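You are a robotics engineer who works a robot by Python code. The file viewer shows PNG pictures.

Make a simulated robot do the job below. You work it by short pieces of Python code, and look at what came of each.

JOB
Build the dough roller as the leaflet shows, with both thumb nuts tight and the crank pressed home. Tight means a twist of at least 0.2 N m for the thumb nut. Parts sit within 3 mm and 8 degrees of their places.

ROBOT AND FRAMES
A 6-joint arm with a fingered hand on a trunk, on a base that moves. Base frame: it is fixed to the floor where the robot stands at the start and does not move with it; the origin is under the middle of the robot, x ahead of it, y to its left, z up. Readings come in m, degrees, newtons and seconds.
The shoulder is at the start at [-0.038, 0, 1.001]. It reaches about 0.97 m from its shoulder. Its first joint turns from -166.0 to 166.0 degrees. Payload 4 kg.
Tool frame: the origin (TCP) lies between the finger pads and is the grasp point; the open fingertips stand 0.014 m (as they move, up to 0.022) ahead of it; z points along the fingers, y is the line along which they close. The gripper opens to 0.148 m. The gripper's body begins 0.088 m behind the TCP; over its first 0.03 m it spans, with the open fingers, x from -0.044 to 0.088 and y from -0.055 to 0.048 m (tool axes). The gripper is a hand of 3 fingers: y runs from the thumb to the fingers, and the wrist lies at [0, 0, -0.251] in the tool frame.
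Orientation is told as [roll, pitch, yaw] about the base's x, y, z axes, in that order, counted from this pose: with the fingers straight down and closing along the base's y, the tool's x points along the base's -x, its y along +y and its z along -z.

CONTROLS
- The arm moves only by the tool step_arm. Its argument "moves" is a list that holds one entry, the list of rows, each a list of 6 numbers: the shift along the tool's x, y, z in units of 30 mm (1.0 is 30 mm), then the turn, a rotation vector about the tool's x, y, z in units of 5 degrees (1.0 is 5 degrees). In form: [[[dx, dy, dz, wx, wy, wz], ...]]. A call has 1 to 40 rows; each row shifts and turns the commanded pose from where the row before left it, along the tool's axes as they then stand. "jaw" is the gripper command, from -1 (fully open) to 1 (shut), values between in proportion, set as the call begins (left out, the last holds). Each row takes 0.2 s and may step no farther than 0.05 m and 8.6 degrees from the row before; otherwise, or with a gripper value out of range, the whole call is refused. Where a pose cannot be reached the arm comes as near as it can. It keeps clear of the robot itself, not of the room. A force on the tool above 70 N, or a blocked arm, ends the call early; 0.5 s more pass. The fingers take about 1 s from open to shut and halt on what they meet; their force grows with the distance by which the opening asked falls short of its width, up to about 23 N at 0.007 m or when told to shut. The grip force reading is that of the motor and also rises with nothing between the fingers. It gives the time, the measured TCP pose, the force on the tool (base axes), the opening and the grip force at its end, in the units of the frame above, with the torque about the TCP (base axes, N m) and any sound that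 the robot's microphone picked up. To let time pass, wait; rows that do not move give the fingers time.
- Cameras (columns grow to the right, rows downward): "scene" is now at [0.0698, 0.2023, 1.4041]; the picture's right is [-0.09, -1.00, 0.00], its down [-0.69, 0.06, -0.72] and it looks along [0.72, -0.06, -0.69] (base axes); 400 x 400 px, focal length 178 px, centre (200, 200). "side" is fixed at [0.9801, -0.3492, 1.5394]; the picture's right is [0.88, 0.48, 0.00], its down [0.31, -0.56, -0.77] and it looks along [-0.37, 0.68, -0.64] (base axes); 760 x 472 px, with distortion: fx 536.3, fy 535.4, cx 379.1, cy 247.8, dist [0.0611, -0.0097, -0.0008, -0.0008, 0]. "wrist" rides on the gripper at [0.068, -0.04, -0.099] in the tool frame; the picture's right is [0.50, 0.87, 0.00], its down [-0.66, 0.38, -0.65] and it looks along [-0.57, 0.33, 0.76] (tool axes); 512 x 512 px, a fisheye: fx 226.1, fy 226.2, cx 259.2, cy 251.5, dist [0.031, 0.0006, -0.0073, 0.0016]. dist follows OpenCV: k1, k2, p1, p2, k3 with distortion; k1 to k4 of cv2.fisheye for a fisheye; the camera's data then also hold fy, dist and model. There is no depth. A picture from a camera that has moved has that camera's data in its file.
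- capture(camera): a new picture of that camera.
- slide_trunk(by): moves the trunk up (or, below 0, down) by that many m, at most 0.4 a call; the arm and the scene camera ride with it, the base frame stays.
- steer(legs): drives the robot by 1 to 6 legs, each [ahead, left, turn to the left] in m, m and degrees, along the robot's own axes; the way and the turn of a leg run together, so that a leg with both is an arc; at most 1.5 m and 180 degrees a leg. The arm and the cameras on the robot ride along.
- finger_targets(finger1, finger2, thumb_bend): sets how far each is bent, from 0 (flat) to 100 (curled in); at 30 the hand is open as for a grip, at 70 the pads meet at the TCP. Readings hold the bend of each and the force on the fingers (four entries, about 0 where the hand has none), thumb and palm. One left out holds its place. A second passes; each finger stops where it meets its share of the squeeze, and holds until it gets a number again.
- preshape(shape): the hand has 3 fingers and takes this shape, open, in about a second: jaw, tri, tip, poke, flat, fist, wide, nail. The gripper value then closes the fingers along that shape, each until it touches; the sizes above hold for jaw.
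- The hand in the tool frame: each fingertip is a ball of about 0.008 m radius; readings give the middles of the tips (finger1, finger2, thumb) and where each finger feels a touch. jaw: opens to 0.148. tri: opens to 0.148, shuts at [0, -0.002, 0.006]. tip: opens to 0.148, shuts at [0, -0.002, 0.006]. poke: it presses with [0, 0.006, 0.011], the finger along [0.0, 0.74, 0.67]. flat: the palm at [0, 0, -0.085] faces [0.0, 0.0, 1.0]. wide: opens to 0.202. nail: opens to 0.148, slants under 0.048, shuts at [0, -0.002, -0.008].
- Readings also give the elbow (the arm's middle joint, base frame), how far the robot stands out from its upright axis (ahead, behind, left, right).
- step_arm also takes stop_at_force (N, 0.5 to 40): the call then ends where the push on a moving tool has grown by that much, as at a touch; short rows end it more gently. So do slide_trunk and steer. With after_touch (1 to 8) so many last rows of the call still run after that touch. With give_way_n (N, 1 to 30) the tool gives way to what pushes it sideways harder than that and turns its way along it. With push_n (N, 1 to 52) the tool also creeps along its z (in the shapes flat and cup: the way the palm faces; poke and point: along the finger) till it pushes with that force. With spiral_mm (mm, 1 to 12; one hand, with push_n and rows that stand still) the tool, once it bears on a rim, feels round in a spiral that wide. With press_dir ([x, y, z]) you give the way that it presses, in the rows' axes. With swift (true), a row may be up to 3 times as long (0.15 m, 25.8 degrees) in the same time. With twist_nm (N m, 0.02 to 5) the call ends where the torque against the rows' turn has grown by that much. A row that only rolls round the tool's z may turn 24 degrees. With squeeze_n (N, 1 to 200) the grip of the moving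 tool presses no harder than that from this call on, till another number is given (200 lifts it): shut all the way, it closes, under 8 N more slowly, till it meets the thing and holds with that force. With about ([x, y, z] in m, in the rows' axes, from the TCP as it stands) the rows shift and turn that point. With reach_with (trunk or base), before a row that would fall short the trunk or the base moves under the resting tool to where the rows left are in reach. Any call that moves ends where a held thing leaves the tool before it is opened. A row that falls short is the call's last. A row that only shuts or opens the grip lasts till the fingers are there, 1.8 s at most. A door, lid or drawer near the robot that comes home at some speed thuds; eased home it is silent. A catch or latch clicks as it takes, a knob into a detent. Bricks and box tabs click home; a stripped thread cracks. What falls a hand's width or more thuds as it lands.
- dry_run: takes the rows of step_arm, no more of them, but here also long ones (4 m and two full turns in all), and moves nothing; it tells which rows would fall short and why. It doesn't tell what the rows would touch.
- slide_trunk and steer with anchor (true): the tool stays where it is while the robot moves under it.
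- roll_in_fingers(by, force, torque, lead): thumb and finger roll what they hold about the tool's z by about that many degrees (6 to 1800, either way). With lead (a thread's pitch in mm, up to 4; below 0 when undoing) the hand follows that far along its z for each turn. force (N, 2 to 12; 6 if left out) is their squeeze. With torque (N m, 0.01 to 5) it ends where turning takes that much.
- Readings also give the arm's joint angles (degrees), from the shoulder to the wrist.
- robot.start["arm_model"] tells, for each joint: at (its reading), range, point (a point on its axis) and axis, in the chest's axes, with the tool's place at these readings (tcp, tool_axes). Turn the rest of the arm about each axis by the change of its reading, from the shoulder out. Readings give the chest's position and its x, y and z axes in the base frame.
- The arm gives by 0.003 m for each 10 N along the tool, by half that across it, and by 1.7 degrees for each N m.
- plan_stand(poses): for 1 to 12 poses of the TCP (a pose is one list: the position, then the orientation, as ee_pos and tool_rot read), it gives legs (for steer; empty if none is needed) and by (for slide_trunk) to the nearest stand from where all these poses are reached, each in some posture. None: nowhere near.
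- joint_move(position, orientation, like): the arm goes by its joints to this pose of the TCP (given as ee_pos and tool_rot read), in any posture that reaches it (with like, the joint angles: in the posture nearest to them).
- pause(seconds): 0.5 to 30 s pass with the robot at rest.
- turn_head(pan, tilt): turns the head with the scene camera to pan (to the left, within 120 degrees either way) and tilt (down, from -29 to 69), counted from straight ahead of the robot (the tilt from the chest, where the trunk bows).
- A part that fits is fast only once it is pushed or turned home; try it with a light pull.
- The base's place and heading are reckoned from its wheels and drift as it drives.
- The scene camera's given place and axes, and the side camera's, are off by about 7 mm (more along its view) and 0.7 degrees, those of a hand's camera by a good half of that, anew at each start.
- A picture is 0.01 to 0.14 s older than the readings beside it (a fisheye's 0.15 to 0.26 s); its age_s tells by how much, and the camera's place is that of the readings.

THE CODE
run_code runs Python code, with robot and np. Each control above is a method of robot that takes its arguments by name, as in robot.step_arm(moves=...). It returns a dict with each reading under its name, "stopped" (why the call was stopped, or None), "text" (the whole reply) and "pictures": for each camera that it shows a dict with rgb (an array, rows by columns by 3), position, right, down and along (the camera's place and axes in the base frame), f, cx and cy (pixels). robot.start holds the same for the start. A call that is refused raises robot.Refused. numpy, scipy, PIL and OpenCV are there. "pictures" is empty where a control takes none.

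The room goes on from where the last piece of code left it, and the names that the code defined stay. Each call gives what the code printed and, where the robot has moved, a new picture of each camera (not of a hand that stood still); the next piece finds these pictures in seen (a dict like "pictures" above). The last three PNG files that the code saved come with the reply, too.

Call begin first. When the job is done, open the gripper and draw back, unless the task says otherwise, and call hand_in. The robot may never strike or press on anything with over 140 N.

Request:
begin()

```text
The code runs in /workdir/runs/start0.
clock: 0.0
ee_pos: [0.2667, 0.3269, 1.1862]
tool_rot: [0.0, -0.1, 0.0]
force: [-0.2, 0.0, 0.5]
ft_torque: [-0.01, -0.01, 0.01]
gripper_width: 0.1482
gripper_force: 0.0
shape: jaw
bend: [30.0, 30.0, 30.0]
finger forces: [0.0, 0.1, 0.0, 0.0, 0.1, 0.0]
fingertips: [[0.0714, 0.0415, 0.0063], [-0.0705, 0.041, 0.0066], [0.0, -0.0822, 0.0058]]
joint angles: [-56.9, 3.8, 0.0, 73.0, -9.6, 96.9, -34.8]
elbow: [0.0688, 0.0553, 1.3594]
trunk travel left (down, up): [-0.15, 0.167]
robot x, y, heading: [0.0017, -0.001, 0.1]
stands out: [0.35, 0.316, 0.381, 0.26]
chest position: [-0.0672, 0.0004, 1.0063]
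chest axes: [[0.9806, 0.0, -0.196], [0.0, 1.0, 0.0], [0.196, 0.0, 0.9806]]
head pan, tilt: [-5.0, 43.7]
at 0 s; pictures: scene, wrist, side
```

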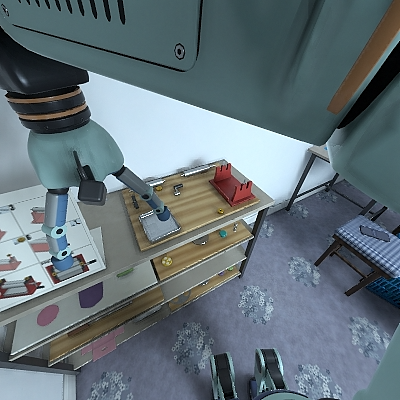

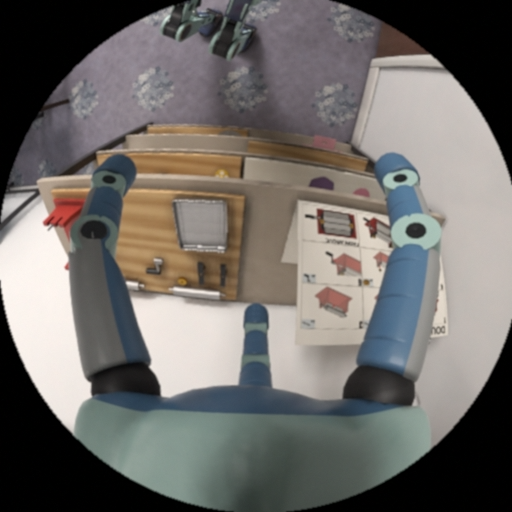

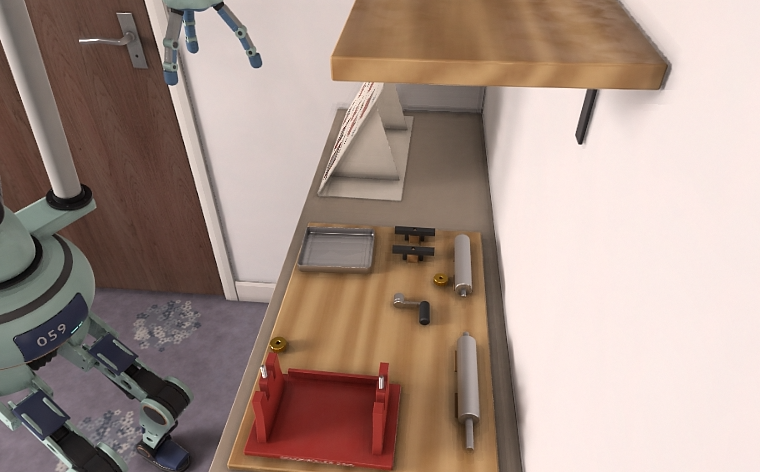

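```python
import numpy as np, cv2, json
from PIL import Image
s=robot.start
for k,v in s.items():
    if k not in('pictures','text'): print(k,v)
for c,p in s['pictures'].items():
    print(c,{k:(v if k!='rgb' else v.shape) for k,v in p.items()})
def save(name,rgb,box=None,sc=2):
    im=Image.fromarray(rgb)
    if box: im=im.crop(box)
    im=im.resize((int(im.width*sc),int(im.height*sc)),Image.BICUBIC); im.save(name)
save('a.png',s['pictures']['side']['rgb'],(200,180,560,472),3.5)
save('b.png',s['pictures']['wrist']['rgb'],(30,150,480,370),3)
save('c.png',s['pictures']['scene']['rgb'],(0,130,300,330),4)
```

```text
stopped None
clock 0.0
ee_pos [0.2667, 0.3269, 1.1862]
tool_rot [0.0, -0.1, 0.0]
force [-0.2, 0.0, 0.5]
ft_torque [-0.01, -0.01, 0.01]
gripper_width 0.1482
gripper_force 0.0
shape jaw
bend [30.0, 30.0, 30.0]
finger forces [0.0, 0.1, 0.0, 0.0, 0.1, 0.0]
fingertips [[0.0714, 0.0415, 0.0063], [-0.0705, 0.041, 0.0066], [0.0, -0.0822, 0.0058]]
joint angles [-56.9, 3.8, 0.0, 73.0, -9.6, 96.9, -34.8]
elbow [0.0688, 0.0553, 1.3594]
trunk travel left (down, up) [-0.15, 0.167]
robot x, y, heading [0.0017, -0.001, 0.1]
stands out [0.35, 0.316, 0.381, 0.26]
chest position [-0.0672, 0.0004, 1.0063]
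chest axes [[0.9806, 0.0, -0.196], [0.0, 1.0, 0.0], [0.196, 0.0, 0.9806]]
head pan, tilt [-5.0, 43.7]
arm_model {'at': [-56.9, 3.8, 0.0, 72.98, -9.56, 96.86, -34.76], 'range': [[-164.0, 164.0], [-84.0, 118.0], [0.0, 0.0], [2.0, 147.0], [-164.0, 164.0], [-115.0, 115.0], [-172.0, 172.0]], 'point': [[0.03, 0.0, -0.1675], [0.03, 0.0, 0.0], [0.0341, 0.0062, 0.1121], [0.0643, 0.0526, 0.3711], [0.1183, 0.1355, 0.4334], [0.2433, 0.3271, 0.4871], [0.2571, 0.3271, 0.4185]], 'axis': [[0.0, 0.0, -1.0], [-0.8377, 0.5461, 0.0], [0.0, 0.0, 0.0], [-0.8377, 0.5461, 0.0], [0.5317, 0.8155, 0.2286], [-0.8053, 0.5704, -0.1617], [0.1969, 0.0001, -0.9804]], 'slides': [False, False, False, False, False, False, False], 'tcp': [0.2926, 0.3271, 0.2413], 'tool_axes': [[-0.9804, 0.0002, -0.1969], [0.0002, 1.0, 0.0001], [0.1969, 0.0001, -0.9804]]}
scene {'position': array([0.0698, 0.2023, 1.4041]), 'right': array([-0.087 , -0.9962,  0.    ]), 'down': array([-0.6877,  0.06  , -0.7235]), 'along': array([ 0.7207, -0.0629, -0.6903]), 'f': 178.0, 'cx': 200.0, 'cy': 200.0, 'age_s': 0.027, 'rgb': (400, 400, 3)}
wrist {'position': array([0.1983, 0.289 , 1.2866]), 'right': array([-0.5001,  0.866 , -0.0013]), 'down': array([0.6546, 0.379 , 0.6541]), 'along': array([ 0.5669,  0.3262, -0.7564]), 'f': 226.1, 'cx': 259.2, 'cy': 251.5, 'fy': 226.2, 'dist': array([ 0.031 ,  0.0006, -0.0073,  0.0016]), 'model': 'fisheye', 'age_s': 0.175, 'rgb': (512, 512, 3)}
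side {'position': array([ 0.9801, -0.3492,  1.5394]), 'right': array([0.8778, 0.4791, 0.    ]), 'down': array([ 0.3058, -0.5603, -0.7698]), 'along': array([-0.3688,  0.6757, -0.6383]), 'f': 536.3, 'cx': 379.1, 'cy': 247.8, 'fy': 535.4, 'dist': array([ 0.0611, -0.0097, -0.0008, -0.0008,  0.    ]), 'model': 'radial', 'age_s': 0.076, 'rgb': (472, 760, 3)}
at 0 s; pictures: a.png, b.png, c.png
```

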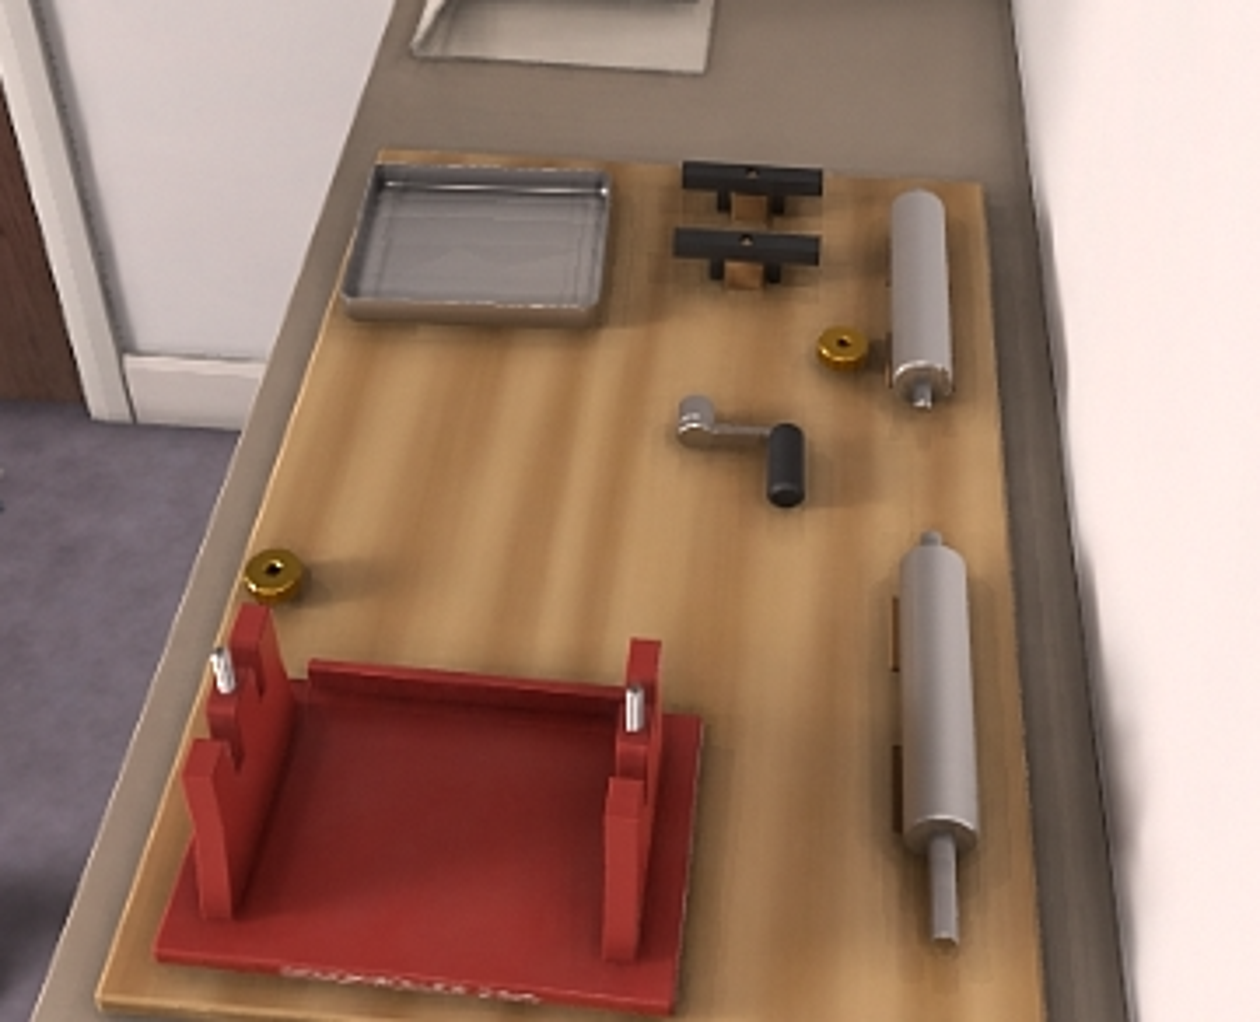

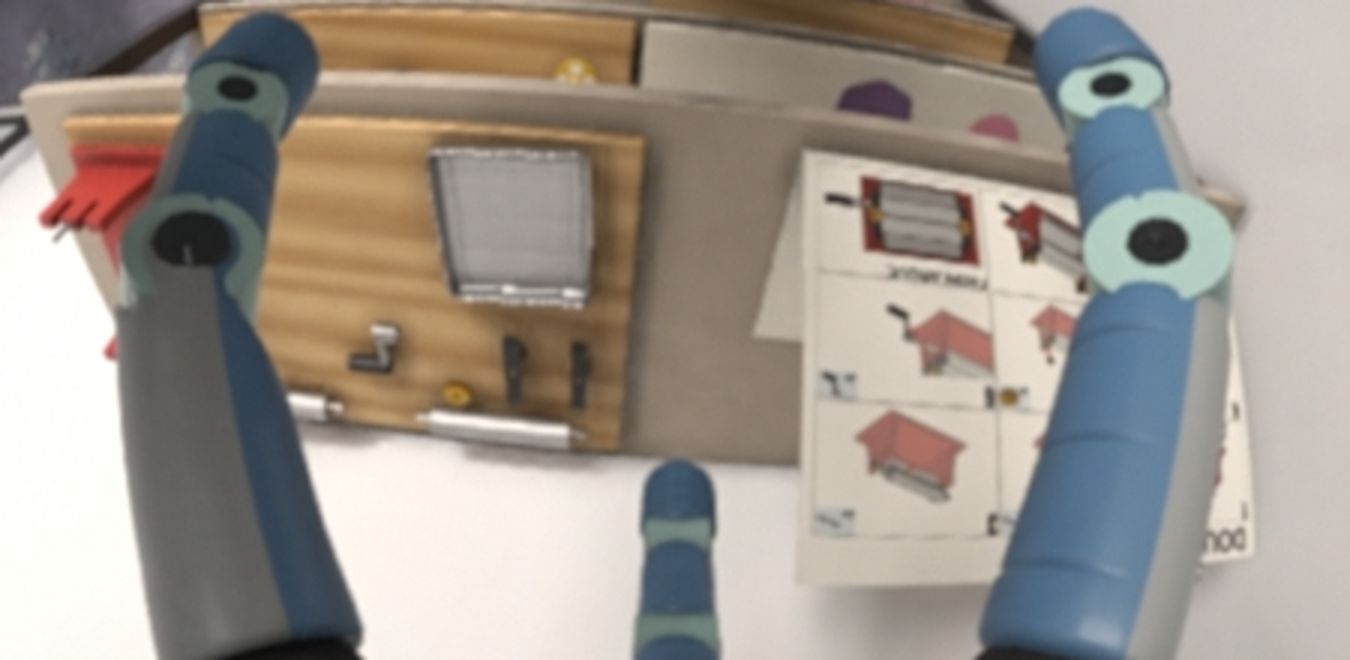

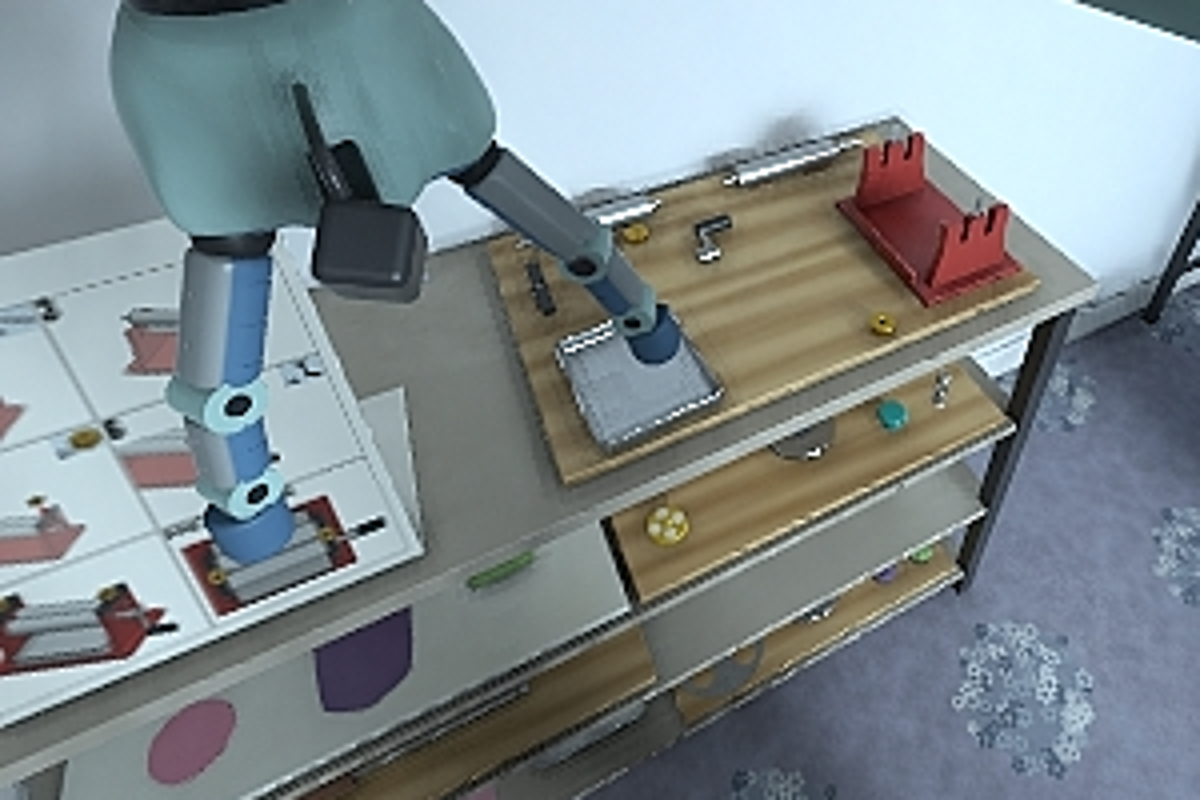

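```python
lib='''
import numpy as np, cv2
from PIL import Image, ImageDraw
from scipy.spatial.transform import Rotation as Rot
np.set_printoptions(precision=4,suppress=True,linewidth=160)
def save(name,rgb,box=None,sc=2,grid=0):
    im=Image.fromarray(rgb)
    if box is None: box=(0,0,im.width,im.height)
    box=tuple(int(b) for b in box)
    im=im.crop(box)
    im=im.resize((int(im.width*sc),int(im.height*sc)),Image.BICUBIC)
    if grid:
        d=ImageDraw.Draw(im)
        for x in range((box[0]//grid+1)*grid,box[2],grid):
            X=(x-box[0]+.5)*sc; d.line([(X,0),(X,8)],fill=(0,255,0)); d.text((X+2,8),str(x),fill=(0,255,0))
        for y in range((box[1]//grid+1)*grid,box[3],grid):
            Y=(y-box[1]+.5)*sc; d.line([(0,Y),(8,Y)],fill=(0,255,0)); d.text((10,Y-5),str(y),fill=(0,255,0))
    im.save(name); return im
def camR(p): return np.array([p['right'],p['down'],p['along']]).T
def Kof(p): return np.array([[p['f'],0,p['cx']],[0,p.get('fy',p['f']),p['cy']],[0,0,1.]])
def ray(p,uv):
    uv=np.array(uv,float).reshape(-1,1,2)
    m=p.get('model')
    if m=='fisheye':
        x=(uv[:,0,0]-p['cx'])/p['f']; y=(uv[:,0,1]-p['cy'])/p['fy']
        td=np.hypot(x,y); th=td.copy(); k=p['dist']
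        for i in range(20): th=td/(1+k[0]*th**2+k[1]*th**4+k[2]*th**6+k[3]*th**8)
        s=np.sin(th)/np.maximum(td,1e-9)
        d=np.stack([x*s,y*s,np.cos(th)],1)
    else:
        xy=cv2.undistortPoints(uv,Kof(p),np.array(p['dist']) if m=='radial' else None)[:,0]
        d=np.c_[xy,np.ones(len(xy))]
    d=d@camR(p).T; d/=np.linalg.norm(d,axis=1,keepdims=True)
    return d[0] if len(d)==1 else d
def proj(p,X):
    X=np.array(X,float); one=X.ndim==1; X=X.reshape(-1,3)
    c=(X-p['position'])@camR(p); m=p.get('model')
    if m=='fisheye':
        r=np.hypot(c[:,0],c[:,1]); th=np.arctan2(r,c[:,2]); k=p['dist']
        td=th*(1+k[0]*th**2+k[1]*th**4+k[2]*th**6+k[3]*th**8); s=td/np.maximum(r,1e-9)
        x=c[:,0]*s;y=c[:,1]*s
    else:
        x=c[:,0]/c[:,2];y=c[:,1]/c[:,2]
        if m=='radial':
            k1,k2,p1,p2,k3=p['dist']; r2=x*x+y*y; f=1+k1*r2+k2*r2**2+k3*r2**3
            x,y=x*f+2*p1*x*y+p2*(r2+2*x*x), y*f+p1*(r2+2*y*y)+2*p2*x*y
    o=np.stack([x*p['f']+p['cx'],y*p.get('fy',p['f'])+p['cy']],1)
    return o[0] if one else o
def onz(p,uv,z):
    d=ray(p,uv); o=np.array(p['position'])
    if d.ndim==1: return o+d*(z-o[2])/d[2]
    return o+d*((z-o[2])/d[:,2])[:,None]
def tri(obs):
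    A=np.zeros((3,3));b=np.zeros(3)
    for p,uv in obs:
        d=ray(p,uv);M=np.eye(3)-np.outer(d,d);A+=M;b+=M@p['position']
    X=np.linalg.solve(A,b)
    return X,[np.round(proj(p,X)-uv,1).tolist() for p,uv in obs]
R0=np.diag([-1.,1,-1])
def rpy2R(r): return Rot.from_euler('xyz',r,degrees=True).as_matrix()@R0
def R2rpy(R): return Rot.from_matrix(R@R0.T).as_euler('xyz',degrees=True)
def view(p,target,up,fov=50,n=900,name=None):
    a=np.array(target)-p['position'];a/=np.linalg.norm(a)
    r=np.cross(a,up);r/=np.linalg.norm(r);d=np.cross(a,r)
    f=n/2/np.tan(np.radians(fov/2))
    u,v=np.meshgrid(np.arange(n)-n/2,np.arange(n)-n/2)
    X=p['position']+(u[...,None]*r+v[...,None]*d+f*a).reshape(-1,3)/f
    m=proj(p,X).reshape(n,n,2).astype(np.float32)
    im=cv2.remap(p['rgb'],m[...,0],m[...,1],cv2.INTER_CUBIC)
    if name: Image.fromarray(im).save(name)
    return dict(rgb=im,position=p['position'],right=r,down=d,along=a,f=f,cx=n/2,cy=n/2)
'''
open('lib.py','w').write(lib); exec(lib)
P0=s['pictures']; sd=P0['side']; sc=P0['scene']; wr=P0['wrist']
A=lambda x,y:(200+x/3.5-.5,180+y/3.5-.5); B=lambda x,y:(30+x/3-.5,150+y/3-.5); C=lambda x,y:(x/4-.5,130+y/4-.5)
print('board nearL',tri([(sd,A(100,1000)),(sc,C(1040,280)),(wr,B(66,122))]))
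print('board farL',tri([(sd,A(378,152)),(sc,C(565,483)),(wr,B(645,138))]))
print('board farR',tri([(sd,A(980,184)),(sc,C(487,240)),(wr,B(620,447))]))
print('nut1',tri([(sd,A(273,568)),(sc,C(882,321))]))
print('nut2',tri([(sd,A(843,343)),(sc,C(636,231)),(wr,B(456,394))]))
print('crank',tri([(sd,A(696,418)),(sc,C(708,252)),(wr,B(383,334))]))
print('leaf',tri([(sd,A(412,48)),(sc,C(424,552)),(wr,B(805,152))]))
print(rpy2R(s['tool_rot']))
```

```text
board nearL (array([ 0.6223, -0.1182,  0.851 ]), [[-1.1, -0.3], [0.8, 0.7], [0.7, 2.0]])
board farL (array([0.4087, 0.3754, 0.8523]), [[-1.2, 0.5], [0.7, 0.9], [0.8, 3.0]])
board farR (array([0.7416, 0.5173, 0.853 ]), [[-0.9, 1.2], [0.3, 1.1], [0.1, 2.6]])
nut1 (array([0.563 , 0.0753, 0.8683]), [[0.7, -0.5], [0.3, 0.2]])
nut2 (array([0.7307, 0.3372, 0.867 ]), [[-1.4, 1.1], [0.8, 0.5], [1.2, 2.2]])
crank (array([0.6874, 0.2521, 0.8665]), [[-1.5, 0.9], [0.9, 0.3], [1.5, 2.1]])
leaf (array([0.3604, 0.4828, 0.8473]), [[-1.5, 1.1], [0.4, 0.4], [0.9, 2.5]])
[[-1.      0.      0.0017]
 [ 0.      1.      0.    ]
 [-0.0017  0.     -1.    ]]
at 0 s; pictures: none, as the robot has not moved
```

```python
ang=np.radians(23.3); U=np.array([np.cos(ang),np.sin(ang),0]); V=np.array([-np.sin(ang),np.cos(ang),0]); Z=np.array([0,0,1.])
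M=np.array([U,V,Z])
def onplane(p,uv,n,c):
    d=ray(p,uv);o=p['position'];return o+d*(c-n@o)/(n@d)
for uv in [(228.6,465.7),(308,223.4),(480,232),(497,470)]: print('board',M@onz(sd,uv,0.852))
for uv in [(485,113),(492,225),(523,470),(337,110),(212,470)]: print('top',M@onz(sd,uv,0.842))
w=(M@onz(sd,(492,225),0.842))[0]
for uv in [(668,63),(662,88),(622,0)]: print('wshelf',M@onplane(sd,uv,U,w))
z=onplane(sd,(668,63),U,w)[2]
for uv in [(333,57),(356,0)]: print('wshelf front',M@onz(sd,uv,z))
ims=[]
for pan,tilt in [(20,10),(50,30),(-40,45),(20,65)]:
    r=robot.turn_head(pan=pan,tilt=tilt); p=robot.capture(camera='scene')['pictures']['scene']; ims.append(p['rgb'])
save('a.png',np.vstack([np.hstack(ims[:2]),np.hstack(ims[2:])]),sc=1.5)
print(r['text'])
```

```text
board [ 0.5276 -0.3561  0.852 ]
board [0.5274 0.1839 0.852 ]
board [0.8891 0.1877 0.852 ]
board [ 0.8841 -0.3296  0.852 ]
top [0.9329 0.7681 0.842 ]
top [0.9177 0.2277 0.842 ]
top [ 0.9205 -0.3205  0.842 ]
top [0.5022 0.7491 0.842 ]
top [ 0.504  -0.3586  0.842 ]
wshelf [ 0.9177 -0.3388  1.4035]
wshelf [ 0.9177 -0.3433  1.3886]
wshelf [ 0.9177 -0.2115  1.4077]
wshelf front [ 0.6963 -0.3438  1.4035]
wshelf front [ 0.6954 -0.2096  1.4035]
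clock: 6.2
ee_pos: [0.2667, 0.327, 1.1862]
tool_rot: [0.0, -0.1, 0.0]
force: [0.9, -0.1, -0.9]
ft_torque: [0.03, -0.01, 0.0]
gripper_width: 0.1482
gripper_force: 0.0
shape: jaw
bend: [30.0, 30.0, 30.0]
finger forces: [0.0, 0.0, 0.0, 0.1, 0.0, 0.0]
fingertips: [[0.0714, 0.0415, 0.0063], [-0.0705, 0.041, 0.0066], [0.0, -0.0822, 0.0058]]
joint angles: [-56.9, 3.8, 0.0, 73.0, -9.6, 96.9, -34.8]
elbow: [0.0688, 0.0553, 1.3594]
trunk travel left (down, up): [-0.15, 0.167]
robot x, y, heading: [0.0017, -0.001, 0.1]
stands out: [0.35, 0.316, 0.381, 0.26]
chest position: [-0.0672, 0.0004, 1.0063]
chest axes: [[0.9806, 0.0, -0.196], [0.0, 1.0, 0.0], [0.196, 0.0, 0.9806]]
head pan, tilt: [-7.5, 55.9]
cut short: leg 1
at 6 s; pictures: scene, wrist, side, a.png
```

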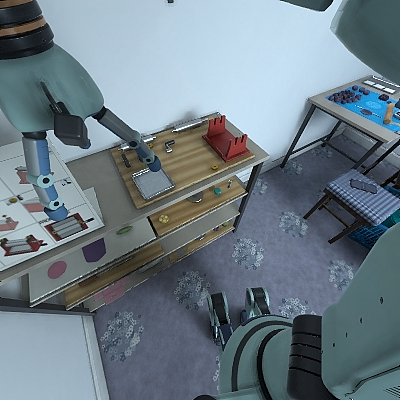

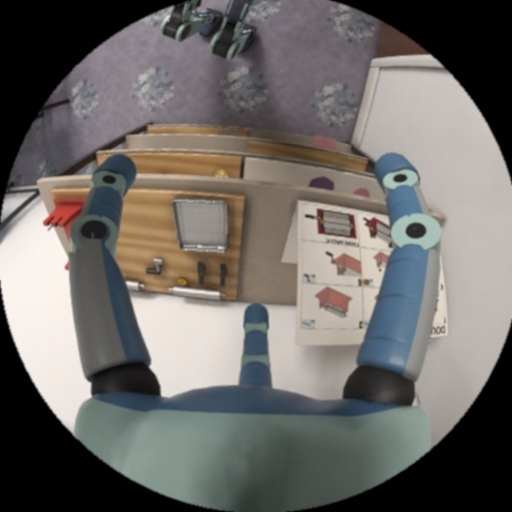

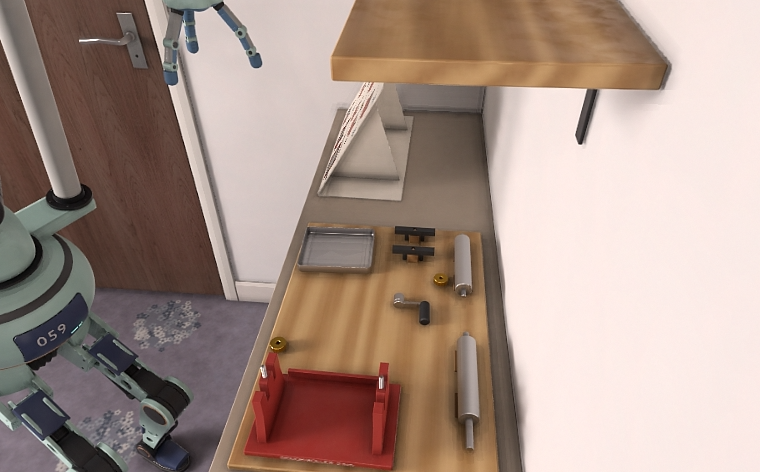

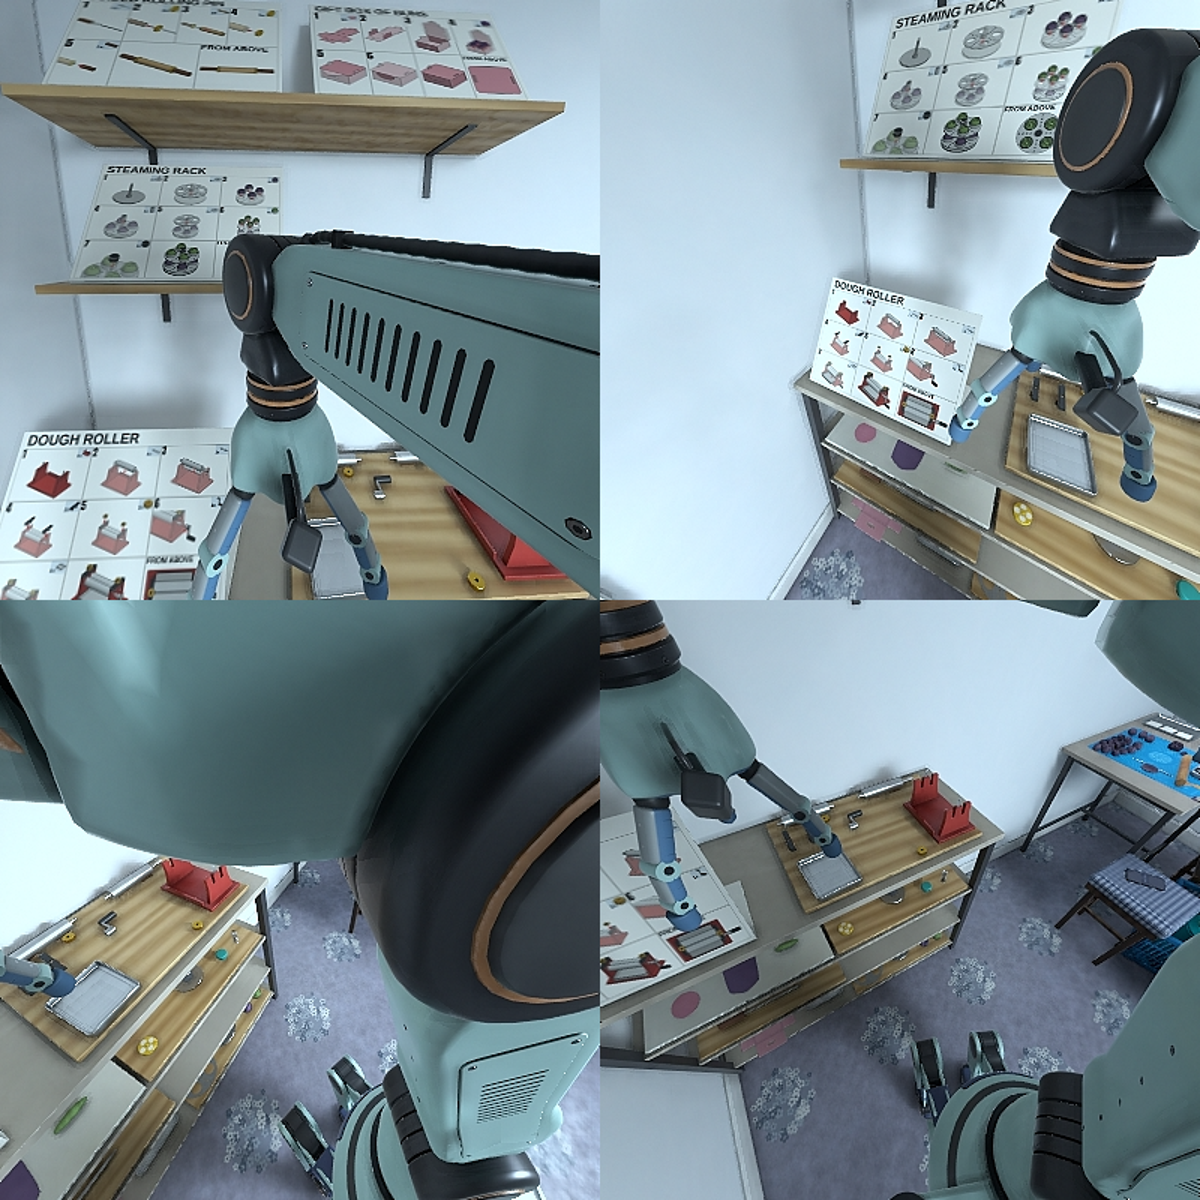

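```python
lib2='''
ang=np.radians(23.3); U=np.array([np.cos(ang),np.sin(ang),0]); V=np.array([-np.sin(ang),np.cos(ang),0]); Z=np.array([0,0,1.])
M=np.array([U,V,Z])   # base -> shelf frame
ST={}
def upd(r):
    if 'ee_pos' in r:
        ST['r']=r; ST['p']=M@np.array(r['ee_pos']); ST['R']=M@rpy2R(r['tool_rot'])
    return r
def S(p):
    q=dict(p)
    for k in('position','right','down','along'): q[k]=M@np.array(p[k])
    return q
def cap(c='wrist'):
    r=upd(robot.capture(camera=c)); q=S(r['pictures'][c]); q['tcp']=ST['p'].copy(); q['Rt']=ST['R'].copy(); return q
def Rd(yaw=0,pitch=0,roll=0):
    # shelf-frame tool orientation: yaw about z first, then lean about v (pitch) and u (roll)
    return (Rot.from_euler('x',roll,degrees=True)*Rot.from_euler('y',pitch,degrees=True)*Rot.from_euler('z',yaw,degrees=True)).as_matrix()@R0
def mkrows(p0,Ra,way,step=0.025,astep=6):
    rows=[];p=np.array(p0,float);R=Ra
    for (p1,R1) in way:
        p1=np.array(p1,float); R1=R if R1 is None else R1
        rv=Rot.from_matrix(R.T@R1).as_rotvec()
        n=max(1,int(np.ceil(np.linalg.norm(p1-p)/step-1e-6)),int(np.ceil(np.degrees(np.linalg.norm(rv))/astep-1e-6)))
        d=(p1-p)/n; dR=Rot.from_rotvec(rv/n).as_matrix()
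        for i in range(n):
            rows.append(list(R.T@d/0.03)+list(np.degrees(rv/n)/5)); R=R@dR
        p=p1
    return [[float(x) for x in r] for r in rows]
def st(r=None,tag=''):
    r=r or ST['r']
    e=Rot.from_matrix(ST['R']@R0.T).as_euler('zyx',degrees=True)
    print(tag,'p',ST['p'],'ypr',np.round(e,1),'F',np.round(M@np.array(r['force']),1),'T',np.round(M@np.array(r['ft_torque']),2),'w',r['gripper_width'],'gf',r['gripper_force'],'stop',r.get('stopped'))
    ex={k:v for k,v in r.items() if k not in KNOWN}
    if ex: print('   ',ex)
KNOWN={'stopped','clock','ee_pos','tool_rot','force','ft_torque','gripper_width','gripper_force','shape','bend','finger forces','fingertips','joint angles','elbow','trunk travel left (down, up)','robot x, y, heading','stands out','chest position','chest axes','head pan, tilt','text','pictures'}
def run(rows,**kw):
    for i in range(0,len(rows),40):
        r=upd(robot.step_arm(moves=[rows[i:i+40]],**kw))
        if r.get('stopped'): break
    return r
def go(p,R=None,step=0.025,astep=6,quiet=False,**kw):
    r=run(mkrows(ST['p'],ST['R'],[(p,R)],step,astep),**kw)
    if not quiet or r.get('stopped'): st(r,'go')
    return r
def rel(d,step=0.01,quiet=False,**kw):
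    return go(ST['p']+np.array(d,float),None,step,quiet=quiet,**kw)
def dry(way):
    r=robot.dry_run(moves=[mkrows(ST['p'],ST['R'],way,0.15,25)]); print(r['text'])
def pose(p,R): return [float(x) for x in list(M.T@np.array(p))+list(R2rpy(M.T@R))]
'''
open('lib2.py','w').write(lib2); exec(lib2)
upd(r); st()
sdS,scS,wrS=S(sd),S(sc),S(wr)
print('leaf top right',tri([(scS,C(268,222)),(wrS,B(797,583))]))
print('leaf bot right',tri([(scS,C(424,552)),(wrS,B(805,152))]))
print('leaf top left',ray(wrS,B(1253,553)), onz(wrS,B(1253,553),1.12))
Rl=Rd(30,-30)
print(Rl, Rl@np.array([-0.57,0.33,0.76]))
dry([([0.37,0.40,1.18],Rl),([0.42,0.52,1.12],Rl)])
```

```text
p [0.3743 0.1948 1.1862] ypr [-23.3  -0.1  -0. ] F [ 0.8 -0.4 -0.9] T [ 0.02 -0.02  0.  ] w 0.1482 gf 0.0 stop None
    {'cut short': 'leg 1'}
leaf top right (array([0.5614, 0.2696, 1.1541]), [[1.9, -1.1], [3.2, -0.9]])
leaf bot right (array([0.4958, 0.2892, 0.8883]), [[0.7, -0.2], [0.9, 0.2]])
leaf top left [ 0.5606  0.7812 -0.2746] [0.6366 0.661  1.12  ]
[[-0.75  -0.433  0.5  ]
 [-0.5    0.866 -0.   ]
 [-0.433 -0.25  -0.866]] [ 0.6646  0.5708 -0.4939]
would fall short: row 1, 2, 3, 4 (row 1: the arm would meet the robot's body; short by 0.066 m and 19.0 degrees; no clear posture reaches the last pose from here; it does with the base -0.071 m ahead and 0.071 to the left; it does with the tool turned by [15.0, 23.0, 13.0] degrees about the base axes; with reach_with the robot looks for a place from which the rows are in reach)
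fingertips at the last pose, as now bent (base frame): [[0.118, 0.617, 1.074], [0.188, 0.724, 1.135], [0.244, 0.594, 1.135]]
at 6 s; pictures: scene, wrist, side
```

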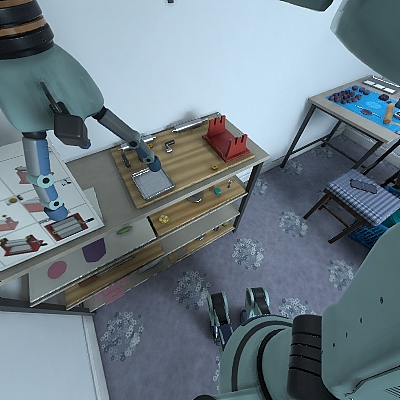

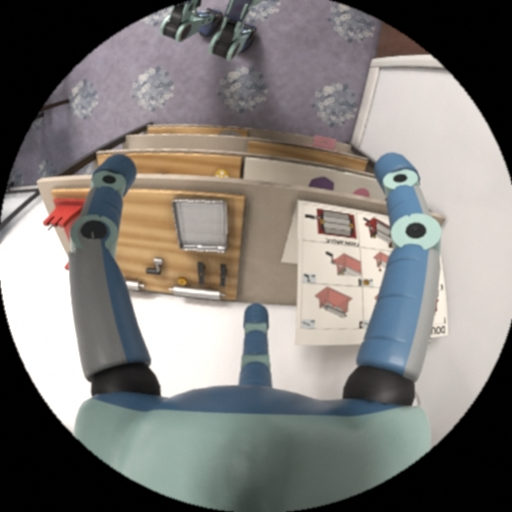

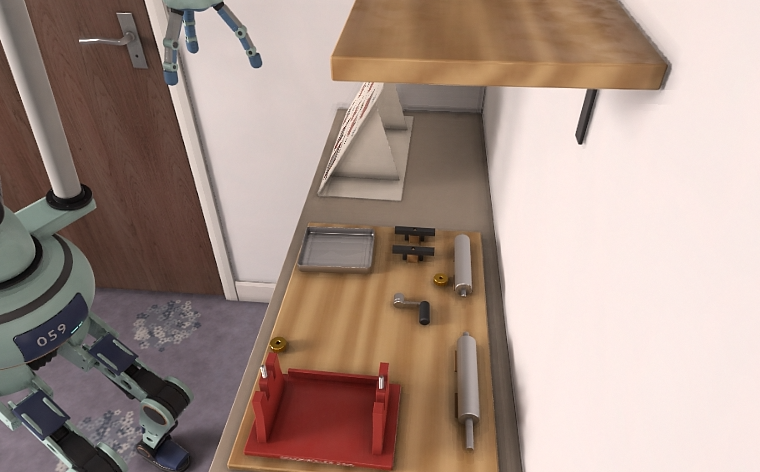

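```python
for pt,zz in [(-30,1.08),(-20,1.08),(-10,1.08),(0,1.08)]:
    Rl=Rd(-30,pt)
    print(pt); dry([([0.40,0.25,1.10],Rd(-30,0)),([0.44,0.40,zz],Rd(-30,0)),([0.46,0.50,zz],Rl)])
```

```text
-30
would fall short: row 5 (row 5: the arm would meet the robot's body; short by 0.011 m and 3.0 degrees; the last pose is in reach with the trunk moved by 0.05 m; with reach_with the robot looks for a place from which the rows are in reach)
fingertips at the last pose, as now bent (base frame): [[0.167, 0.694, 1.054], [0.293, 0.671, 1.115], [0.223, 0.563, 1.054]]
-20
every row is in reach
fingertips at the last pose, as now bent (base frame): [[0.163, 0.692, 1.06], [0.298, 0.673, 1.102], [0.22, 0.562, 1.06]]
-10
would fall short: row 4 (row 4: the arm is stretched; short by 0.028 m and 3.0 degrees; the last pose is in reach with the trunk moved by 0.05 m; with reach_with the robot looks for a place from which the rows are in reach)
fingertips at the last pose, as now bent (base frame): [[0.161, 0.691, 1.067], [0.3, 0.674, 1.088], [0.217, 0.561, 1.067]]
0
would fall short: row 4 (row 4: the arm is stretched; short by 0.058 m and 0.0 degrees; the last pose is in reach with the trunk moved by 0.15 m; with reach_with the robot looks for a place from which the rows are in reach)
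fingertips at the last pose, as now bent (base frame): [[0.159, 0.69, 1.074], [0.3, 0.674, 1.074], [0.215, 0.56, 1.074]]
at 6 s; pictures: scene, wrist, side
```

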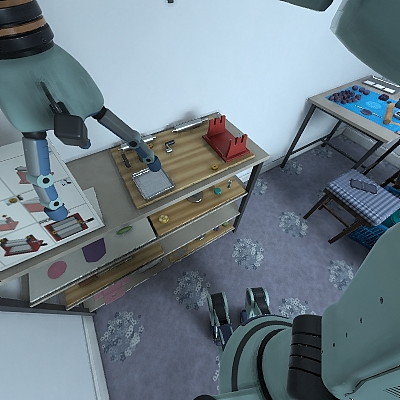

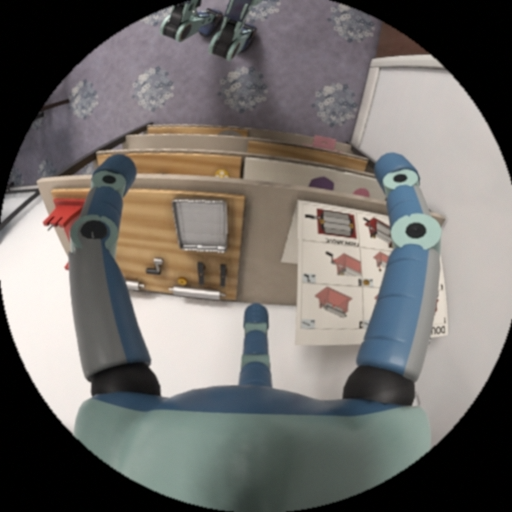

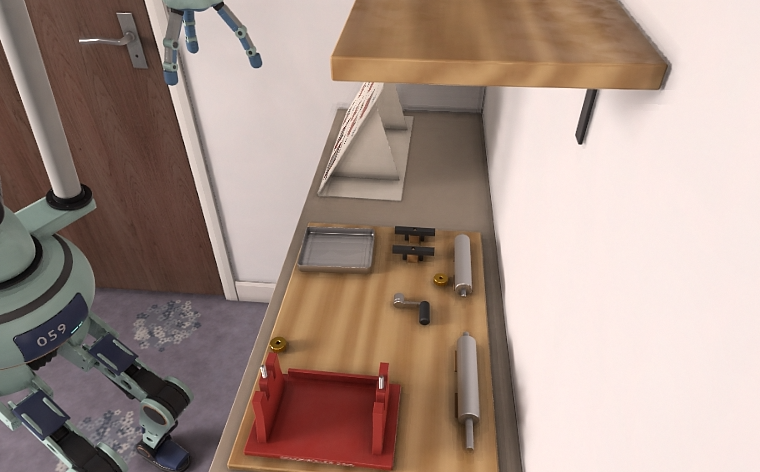

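```python
go([0.40,0.25,1.10],Rd(-30,0)); go([0.43,0.40,1.08],Rd(-30,-5)); go([0.45,0.49,1.08],Rd(-30,-20))
L1=cap()
view(L1,[0.58,0.49,0.99],Z,90,1200,'a.png');
```

```text
go p [0.4004 0.2496 1.0991] ypr [-30.    0.1  -0.3] F [ 0.3 -0.3 -0.3] T [-0.03 -0.01  0.02] w 0.1482 gf 0.2 stop None
    {"joints allow a turn about the tool's z of": [190.0, -140.0]}
go p [0.4289 0.3998 1.0813] ypr [-30.1  -5.2  -0.1] F [-0.5  0.2  0.1] T [ 0.01 -0.    0.02] w 0.1482 gf 0.0 stop None
    {"joints allow a turn about the tool's z of": [180.0, -160.0]}
go p [0.4514 0.4906 1.0815] ypr [-30.  -19.9   0.6] F [ 0.3  0.1 -0.6] T [ 0.03 -0.01  0.03] w 0.1482 gf 0.1 stop None
    {"joints allow a turn about the tool's z of": [170.0, -160.0]}
at 11 s; pictures: scene, wrist, side, a.png
```

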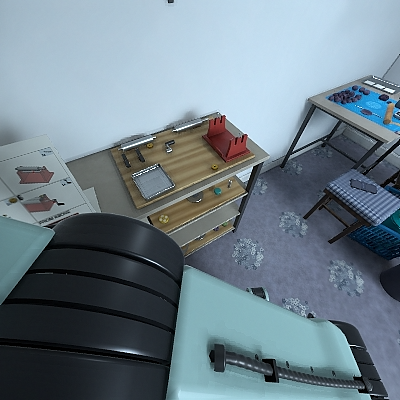

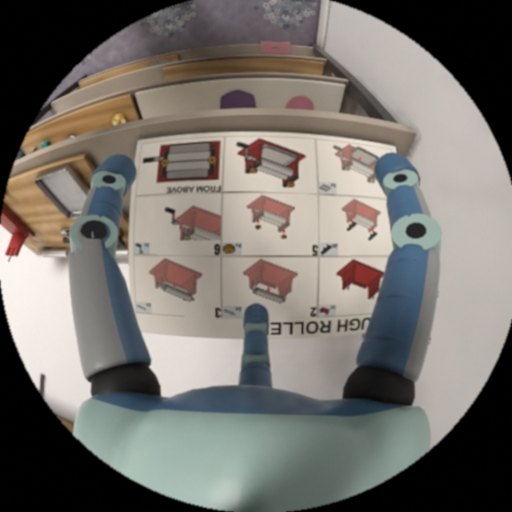

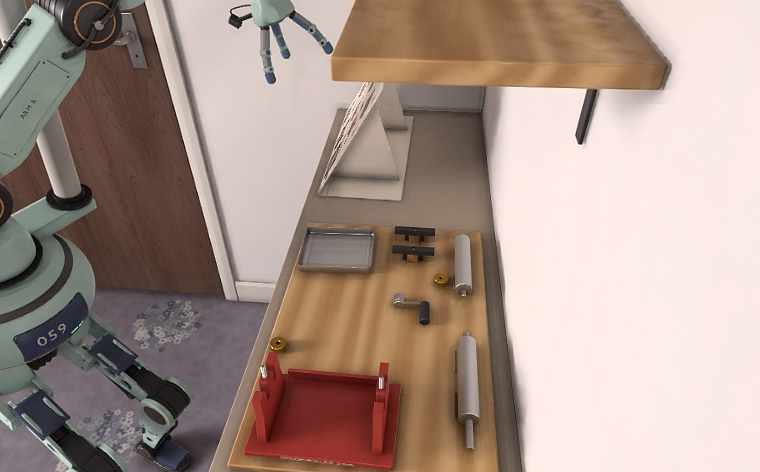

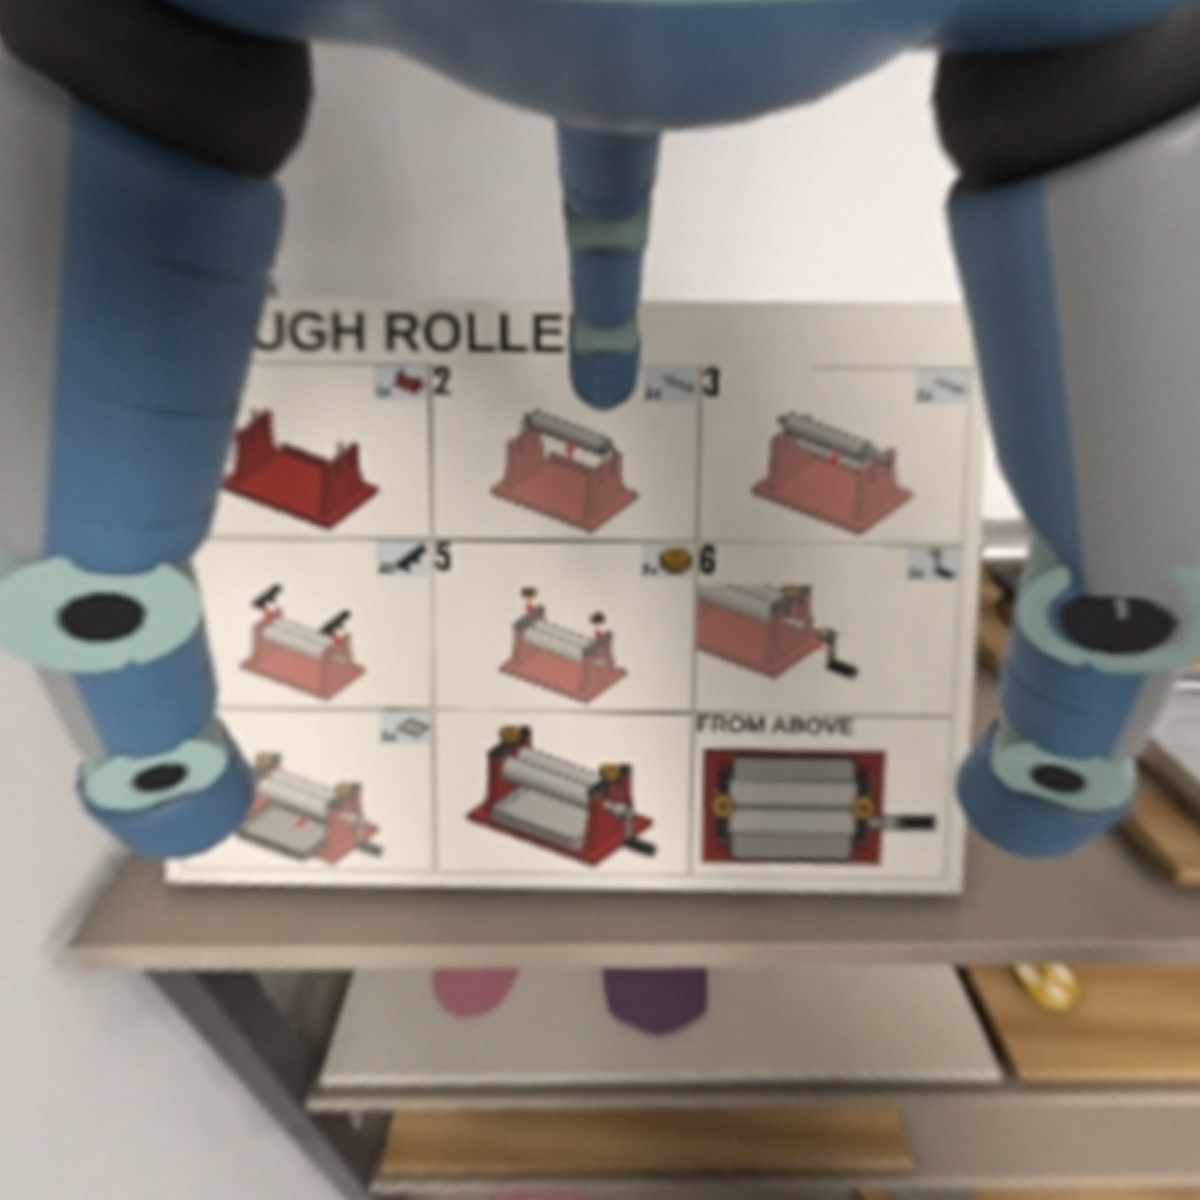

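```python
v1=view(L1,[0.58,0.49,0.99],Z,90,1200)
print('camera',L1['position'])
TR=tri([(v1,(975,305)),(wrS,B(797,583))]);BR=tri([(v1,(962,890)),(wrS,B(805,152)),(sdS,A(412,48))]);print(TR,BR)
print(tri([(v1,(699,366)),(wrS,B(1000,535))]),tri([(v1,(693,712)),(wrS,B(990,290))]))
print('BL',onz(v1,(165,882),BR[0][2]))
print(ST['r']['text'])
```

```text
camera [0.3448 0.4917 1.1485]
(array([0.6763, 0.2996, 1.1009]), [[1.0, 4.5], [0.4, 1.1]]) (array([0.5208, 0.3006, 0.8463]), [[-1.6, -2.5], [0.9, 1.8], [-2.0, 1.5]])
(array([0.655 , 0.44  , 1.0774]), [[0.9, 2.7], [0.3, 0.6]]) (array([0.5679, 0.4415, 0.9255]), [[1.0, 4.2], [0.1, 1.0]])
BL [0.527  0.7213 0.8463]
clock: 10.7
ee_pos: [0.2205, 0.6291, 1.0815]
tool_rot: [10.8, -16.8, -8.4]
force: [0.2, 0.2, -0.6]
ft_torque: [0.03, 0.0, 0.03]
gripper_width: 0.1482
gripper_force: 0.1
shape: jaw
bend: [30.0, 30.0, 30.0]
finger forces: [0.1, 0.0, 0.1, 0.0, 0.0, 0.0]
fingertips: [[0.0714, 0.0415, 0.0063], [-0.0705, 0.041, 0.0066], [0.0, -0.0822, 0.0058]]
joint angles: [-79.0, 39.3, 0.0, 43.7, -27.0, 82.7, -5.0]
elbow: [0.0631, 0.26, 1.2482]
joints allow a turn about the tool's z of: [170.0, -160.0]
trunk travel left (down, up): [-0.15, 0.167]
robot x, y, heading: [0.0017, -0.001, 0.1]
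stands out: [0.307, 0.316, 0.693, 0.26]
chest position: [-0.0672, 0.0003, 1.0063]
chest axes: [[0.9806, 0.0, -0.1961], [0.0001, 1.0, 0.0002], [0.1961, -0.0002, 0.9806]]
head pan, tilt: [-7.5, 55.9]
at 11 s; pictures: none, as the robot has not moved
```

```python
Lo=np.array([0.522,0,0.846]); Lup=np.array([0.154,0,0.2546]); Lup/=np.linalg.norm(Lup); Ln=np.array([-Lup[2],0,Lup[0]])
tips=np.array([[0.0714, 0.0415, 0.0063], [-0.0705, 0.041, 0.0066], [0.0, -0.0822, 0.0058]])
def leafpose(v,s,pt,clear=0.035):
    R=Rd(-30,pt); p=Lo+np.array([0,v,0])+Lup*s
    d=min((tips@R.T)@Ln); p=p+Ln*(clear-d)
    return p,R
for pt in (-35,-50):
  for v,s_ in [(0.40,0.2),(0.55,0.2),(0.40,0.1),(0.58,0.1)]:
    p,R=leafpose(v,s_,pt); c=p+R@np.array([0.068,-0.04,-0.099])
    print(pt,v,s_,p,'camdist',(c-Lo)@Ln); r=robot.dry_run(moves=[mkrows(ST['p'],ST['R'],[(p,R)],0.15,25)]); print('   ',r['text'].split('\n')[0][:200])
```

```text
-35 0.4 0.2 [0.5622 0.4    1.0554] camdist 0.19642362393232704
    every row is in reach
-35 0.55 0.2 [0.5622 0.55   1.0554] camdist 0.19642362393232704
    would fall short: row 1 (row 1: the arm is stretched; short by 0.057 m and 7.0 degrees; the last pose is in reach with the trunk moved by 0.1 m; with reach_with the robot looks for a place from which 
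-35 0.4 0.1 [0.5104 0.4    0.9699] camdist 0.19642362393232687
    every row is in reach
-35 0.58 0.1 [0.5104 0.58   0.9699] camdist 0.19642362393232687
    every row is in reach
-50 0.4 0.2 [0.5793 0.4    1.0451] camdist 0.16398092175838652
    every row is in reach
-50 0.55 0.2 [0.5793 0.55   1.0451] camdist 0.16398092175838652
    every row is in reach
-50 0.4 0.1 [0.5275 0.4    0.9595] camdist 0.16398092175838638
    every row is in reach
-50 0.58 0.1 [0.5275 0.58   0.9595] camdist 0.16398092175838638
    every row is in reach
at 11 s; pictures: scene, wrist, side
```

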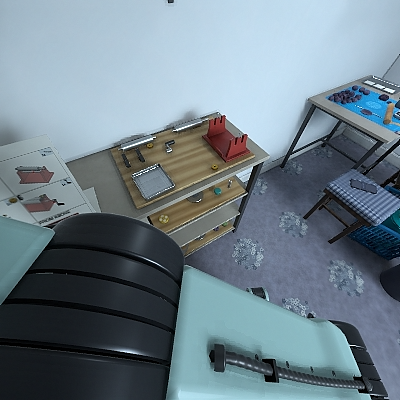

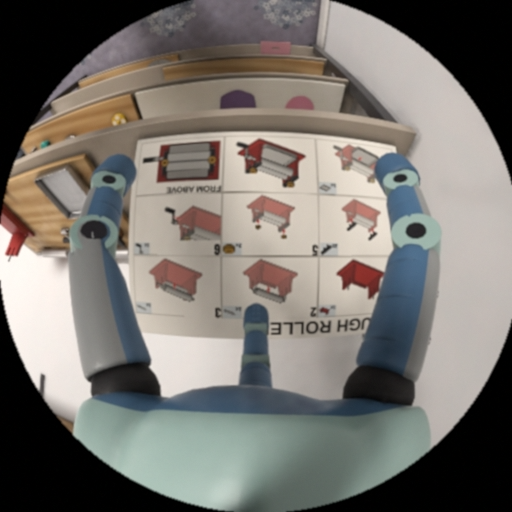

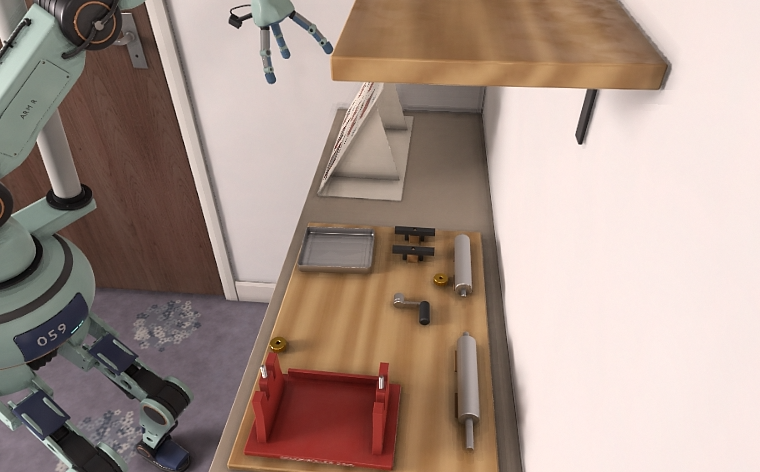

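```python
def planeview(p,o,ex,ey,w,h,res,name=None):
    # o: top-left point; ex right, ey down; res m/px
    nx,ny=int(w/res),int(h/res)
    a,b=np.meshgrid(np.arange(nx)*res,np.arange(ny)*res)
    X=np.array(o)+a[...,None]*np.array(ex)+b[...,None]*np.array(ey)
    m=proj(p,X.reshape(-1,3)).reshape(ny,nx,2).astype(np.float32)
    im=cv2.remap(p['rgb'],m[...,0],m[...,1],cv2.INTER_CUBIC)
    if name: Image.fromarray(im).save(name)
    return im
def capn(n=4,c='wrist'):
    q=cap(c); acc=q['rgb'].astype(float)
    for i in range(n-1): acc+=cap(c)['rgb']
    q['rgb']=np.clip(acc/n+.5,0,255).astype(np.uint8); return q
def sharp(im,s=4,a=1.0):
    f=im.astype(np.float32); return np.clip(f+a*(f-cv2.GaussianBlur(f,(0,0),s)),0,255).astype(np.uint8)
LV={}
for k,(v,s_) in enumerate([(0.44,0.25),(0.42,0.13),(0.57,0.13)]):
    p,R=leafpose(v,s_,-52,0.03)
    if k==0: go(p+Ln*0.05,R,quiet=True)
    go(p,R,stop_at_force=5 if k==0 else None) if k==0 else go(p,R)
    robot.pause(seconds=0.5); LV[k]=capn()
    im=planeview(LV[k],Lo+np.array([0,v+0.15,0])+Lup*(s_+0.04),[0,-1,0],-Lup,0.3,0.2,0.0002)
    Image.fromarray(sharp(im,6)).save('abc'[k]+'.png')
```

```text
go p [0.6107 0.4401 1.0836] ypr [-29.7 -52.2   0.3] F [ 0.3 -0.9 -0.4] T [-0.02  0.03  0.03] w 0.1482 gf 0.1 stop None
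    {"joints allow a turn about the tool's z of": [160.0, -180.0]}
go p [0.5483 0.42   0.9818] ypr [-29.4 -52.    0.5] F [-0.2  0.7  0.5] T [-0.02  0.04 -0.02] w 0.1482 gf 0.0 stop None
    {"joints allow a turn about the tool's z of": [130.0, -210.0]}
go p [0.5511 0.5709 0.9822] ypr [-30.6 -51.6  -0.7] F [ 0.2 -0.1  0. ] T [ 0.    0.01 -0.02] w 0.1482 gf 0.1 stop None
    {"joints allow a turn about the tool's z of": [150.0, -190.0]}
at 19 s; pictures: scene, wrist, side, a.png, b.png, c.png
```

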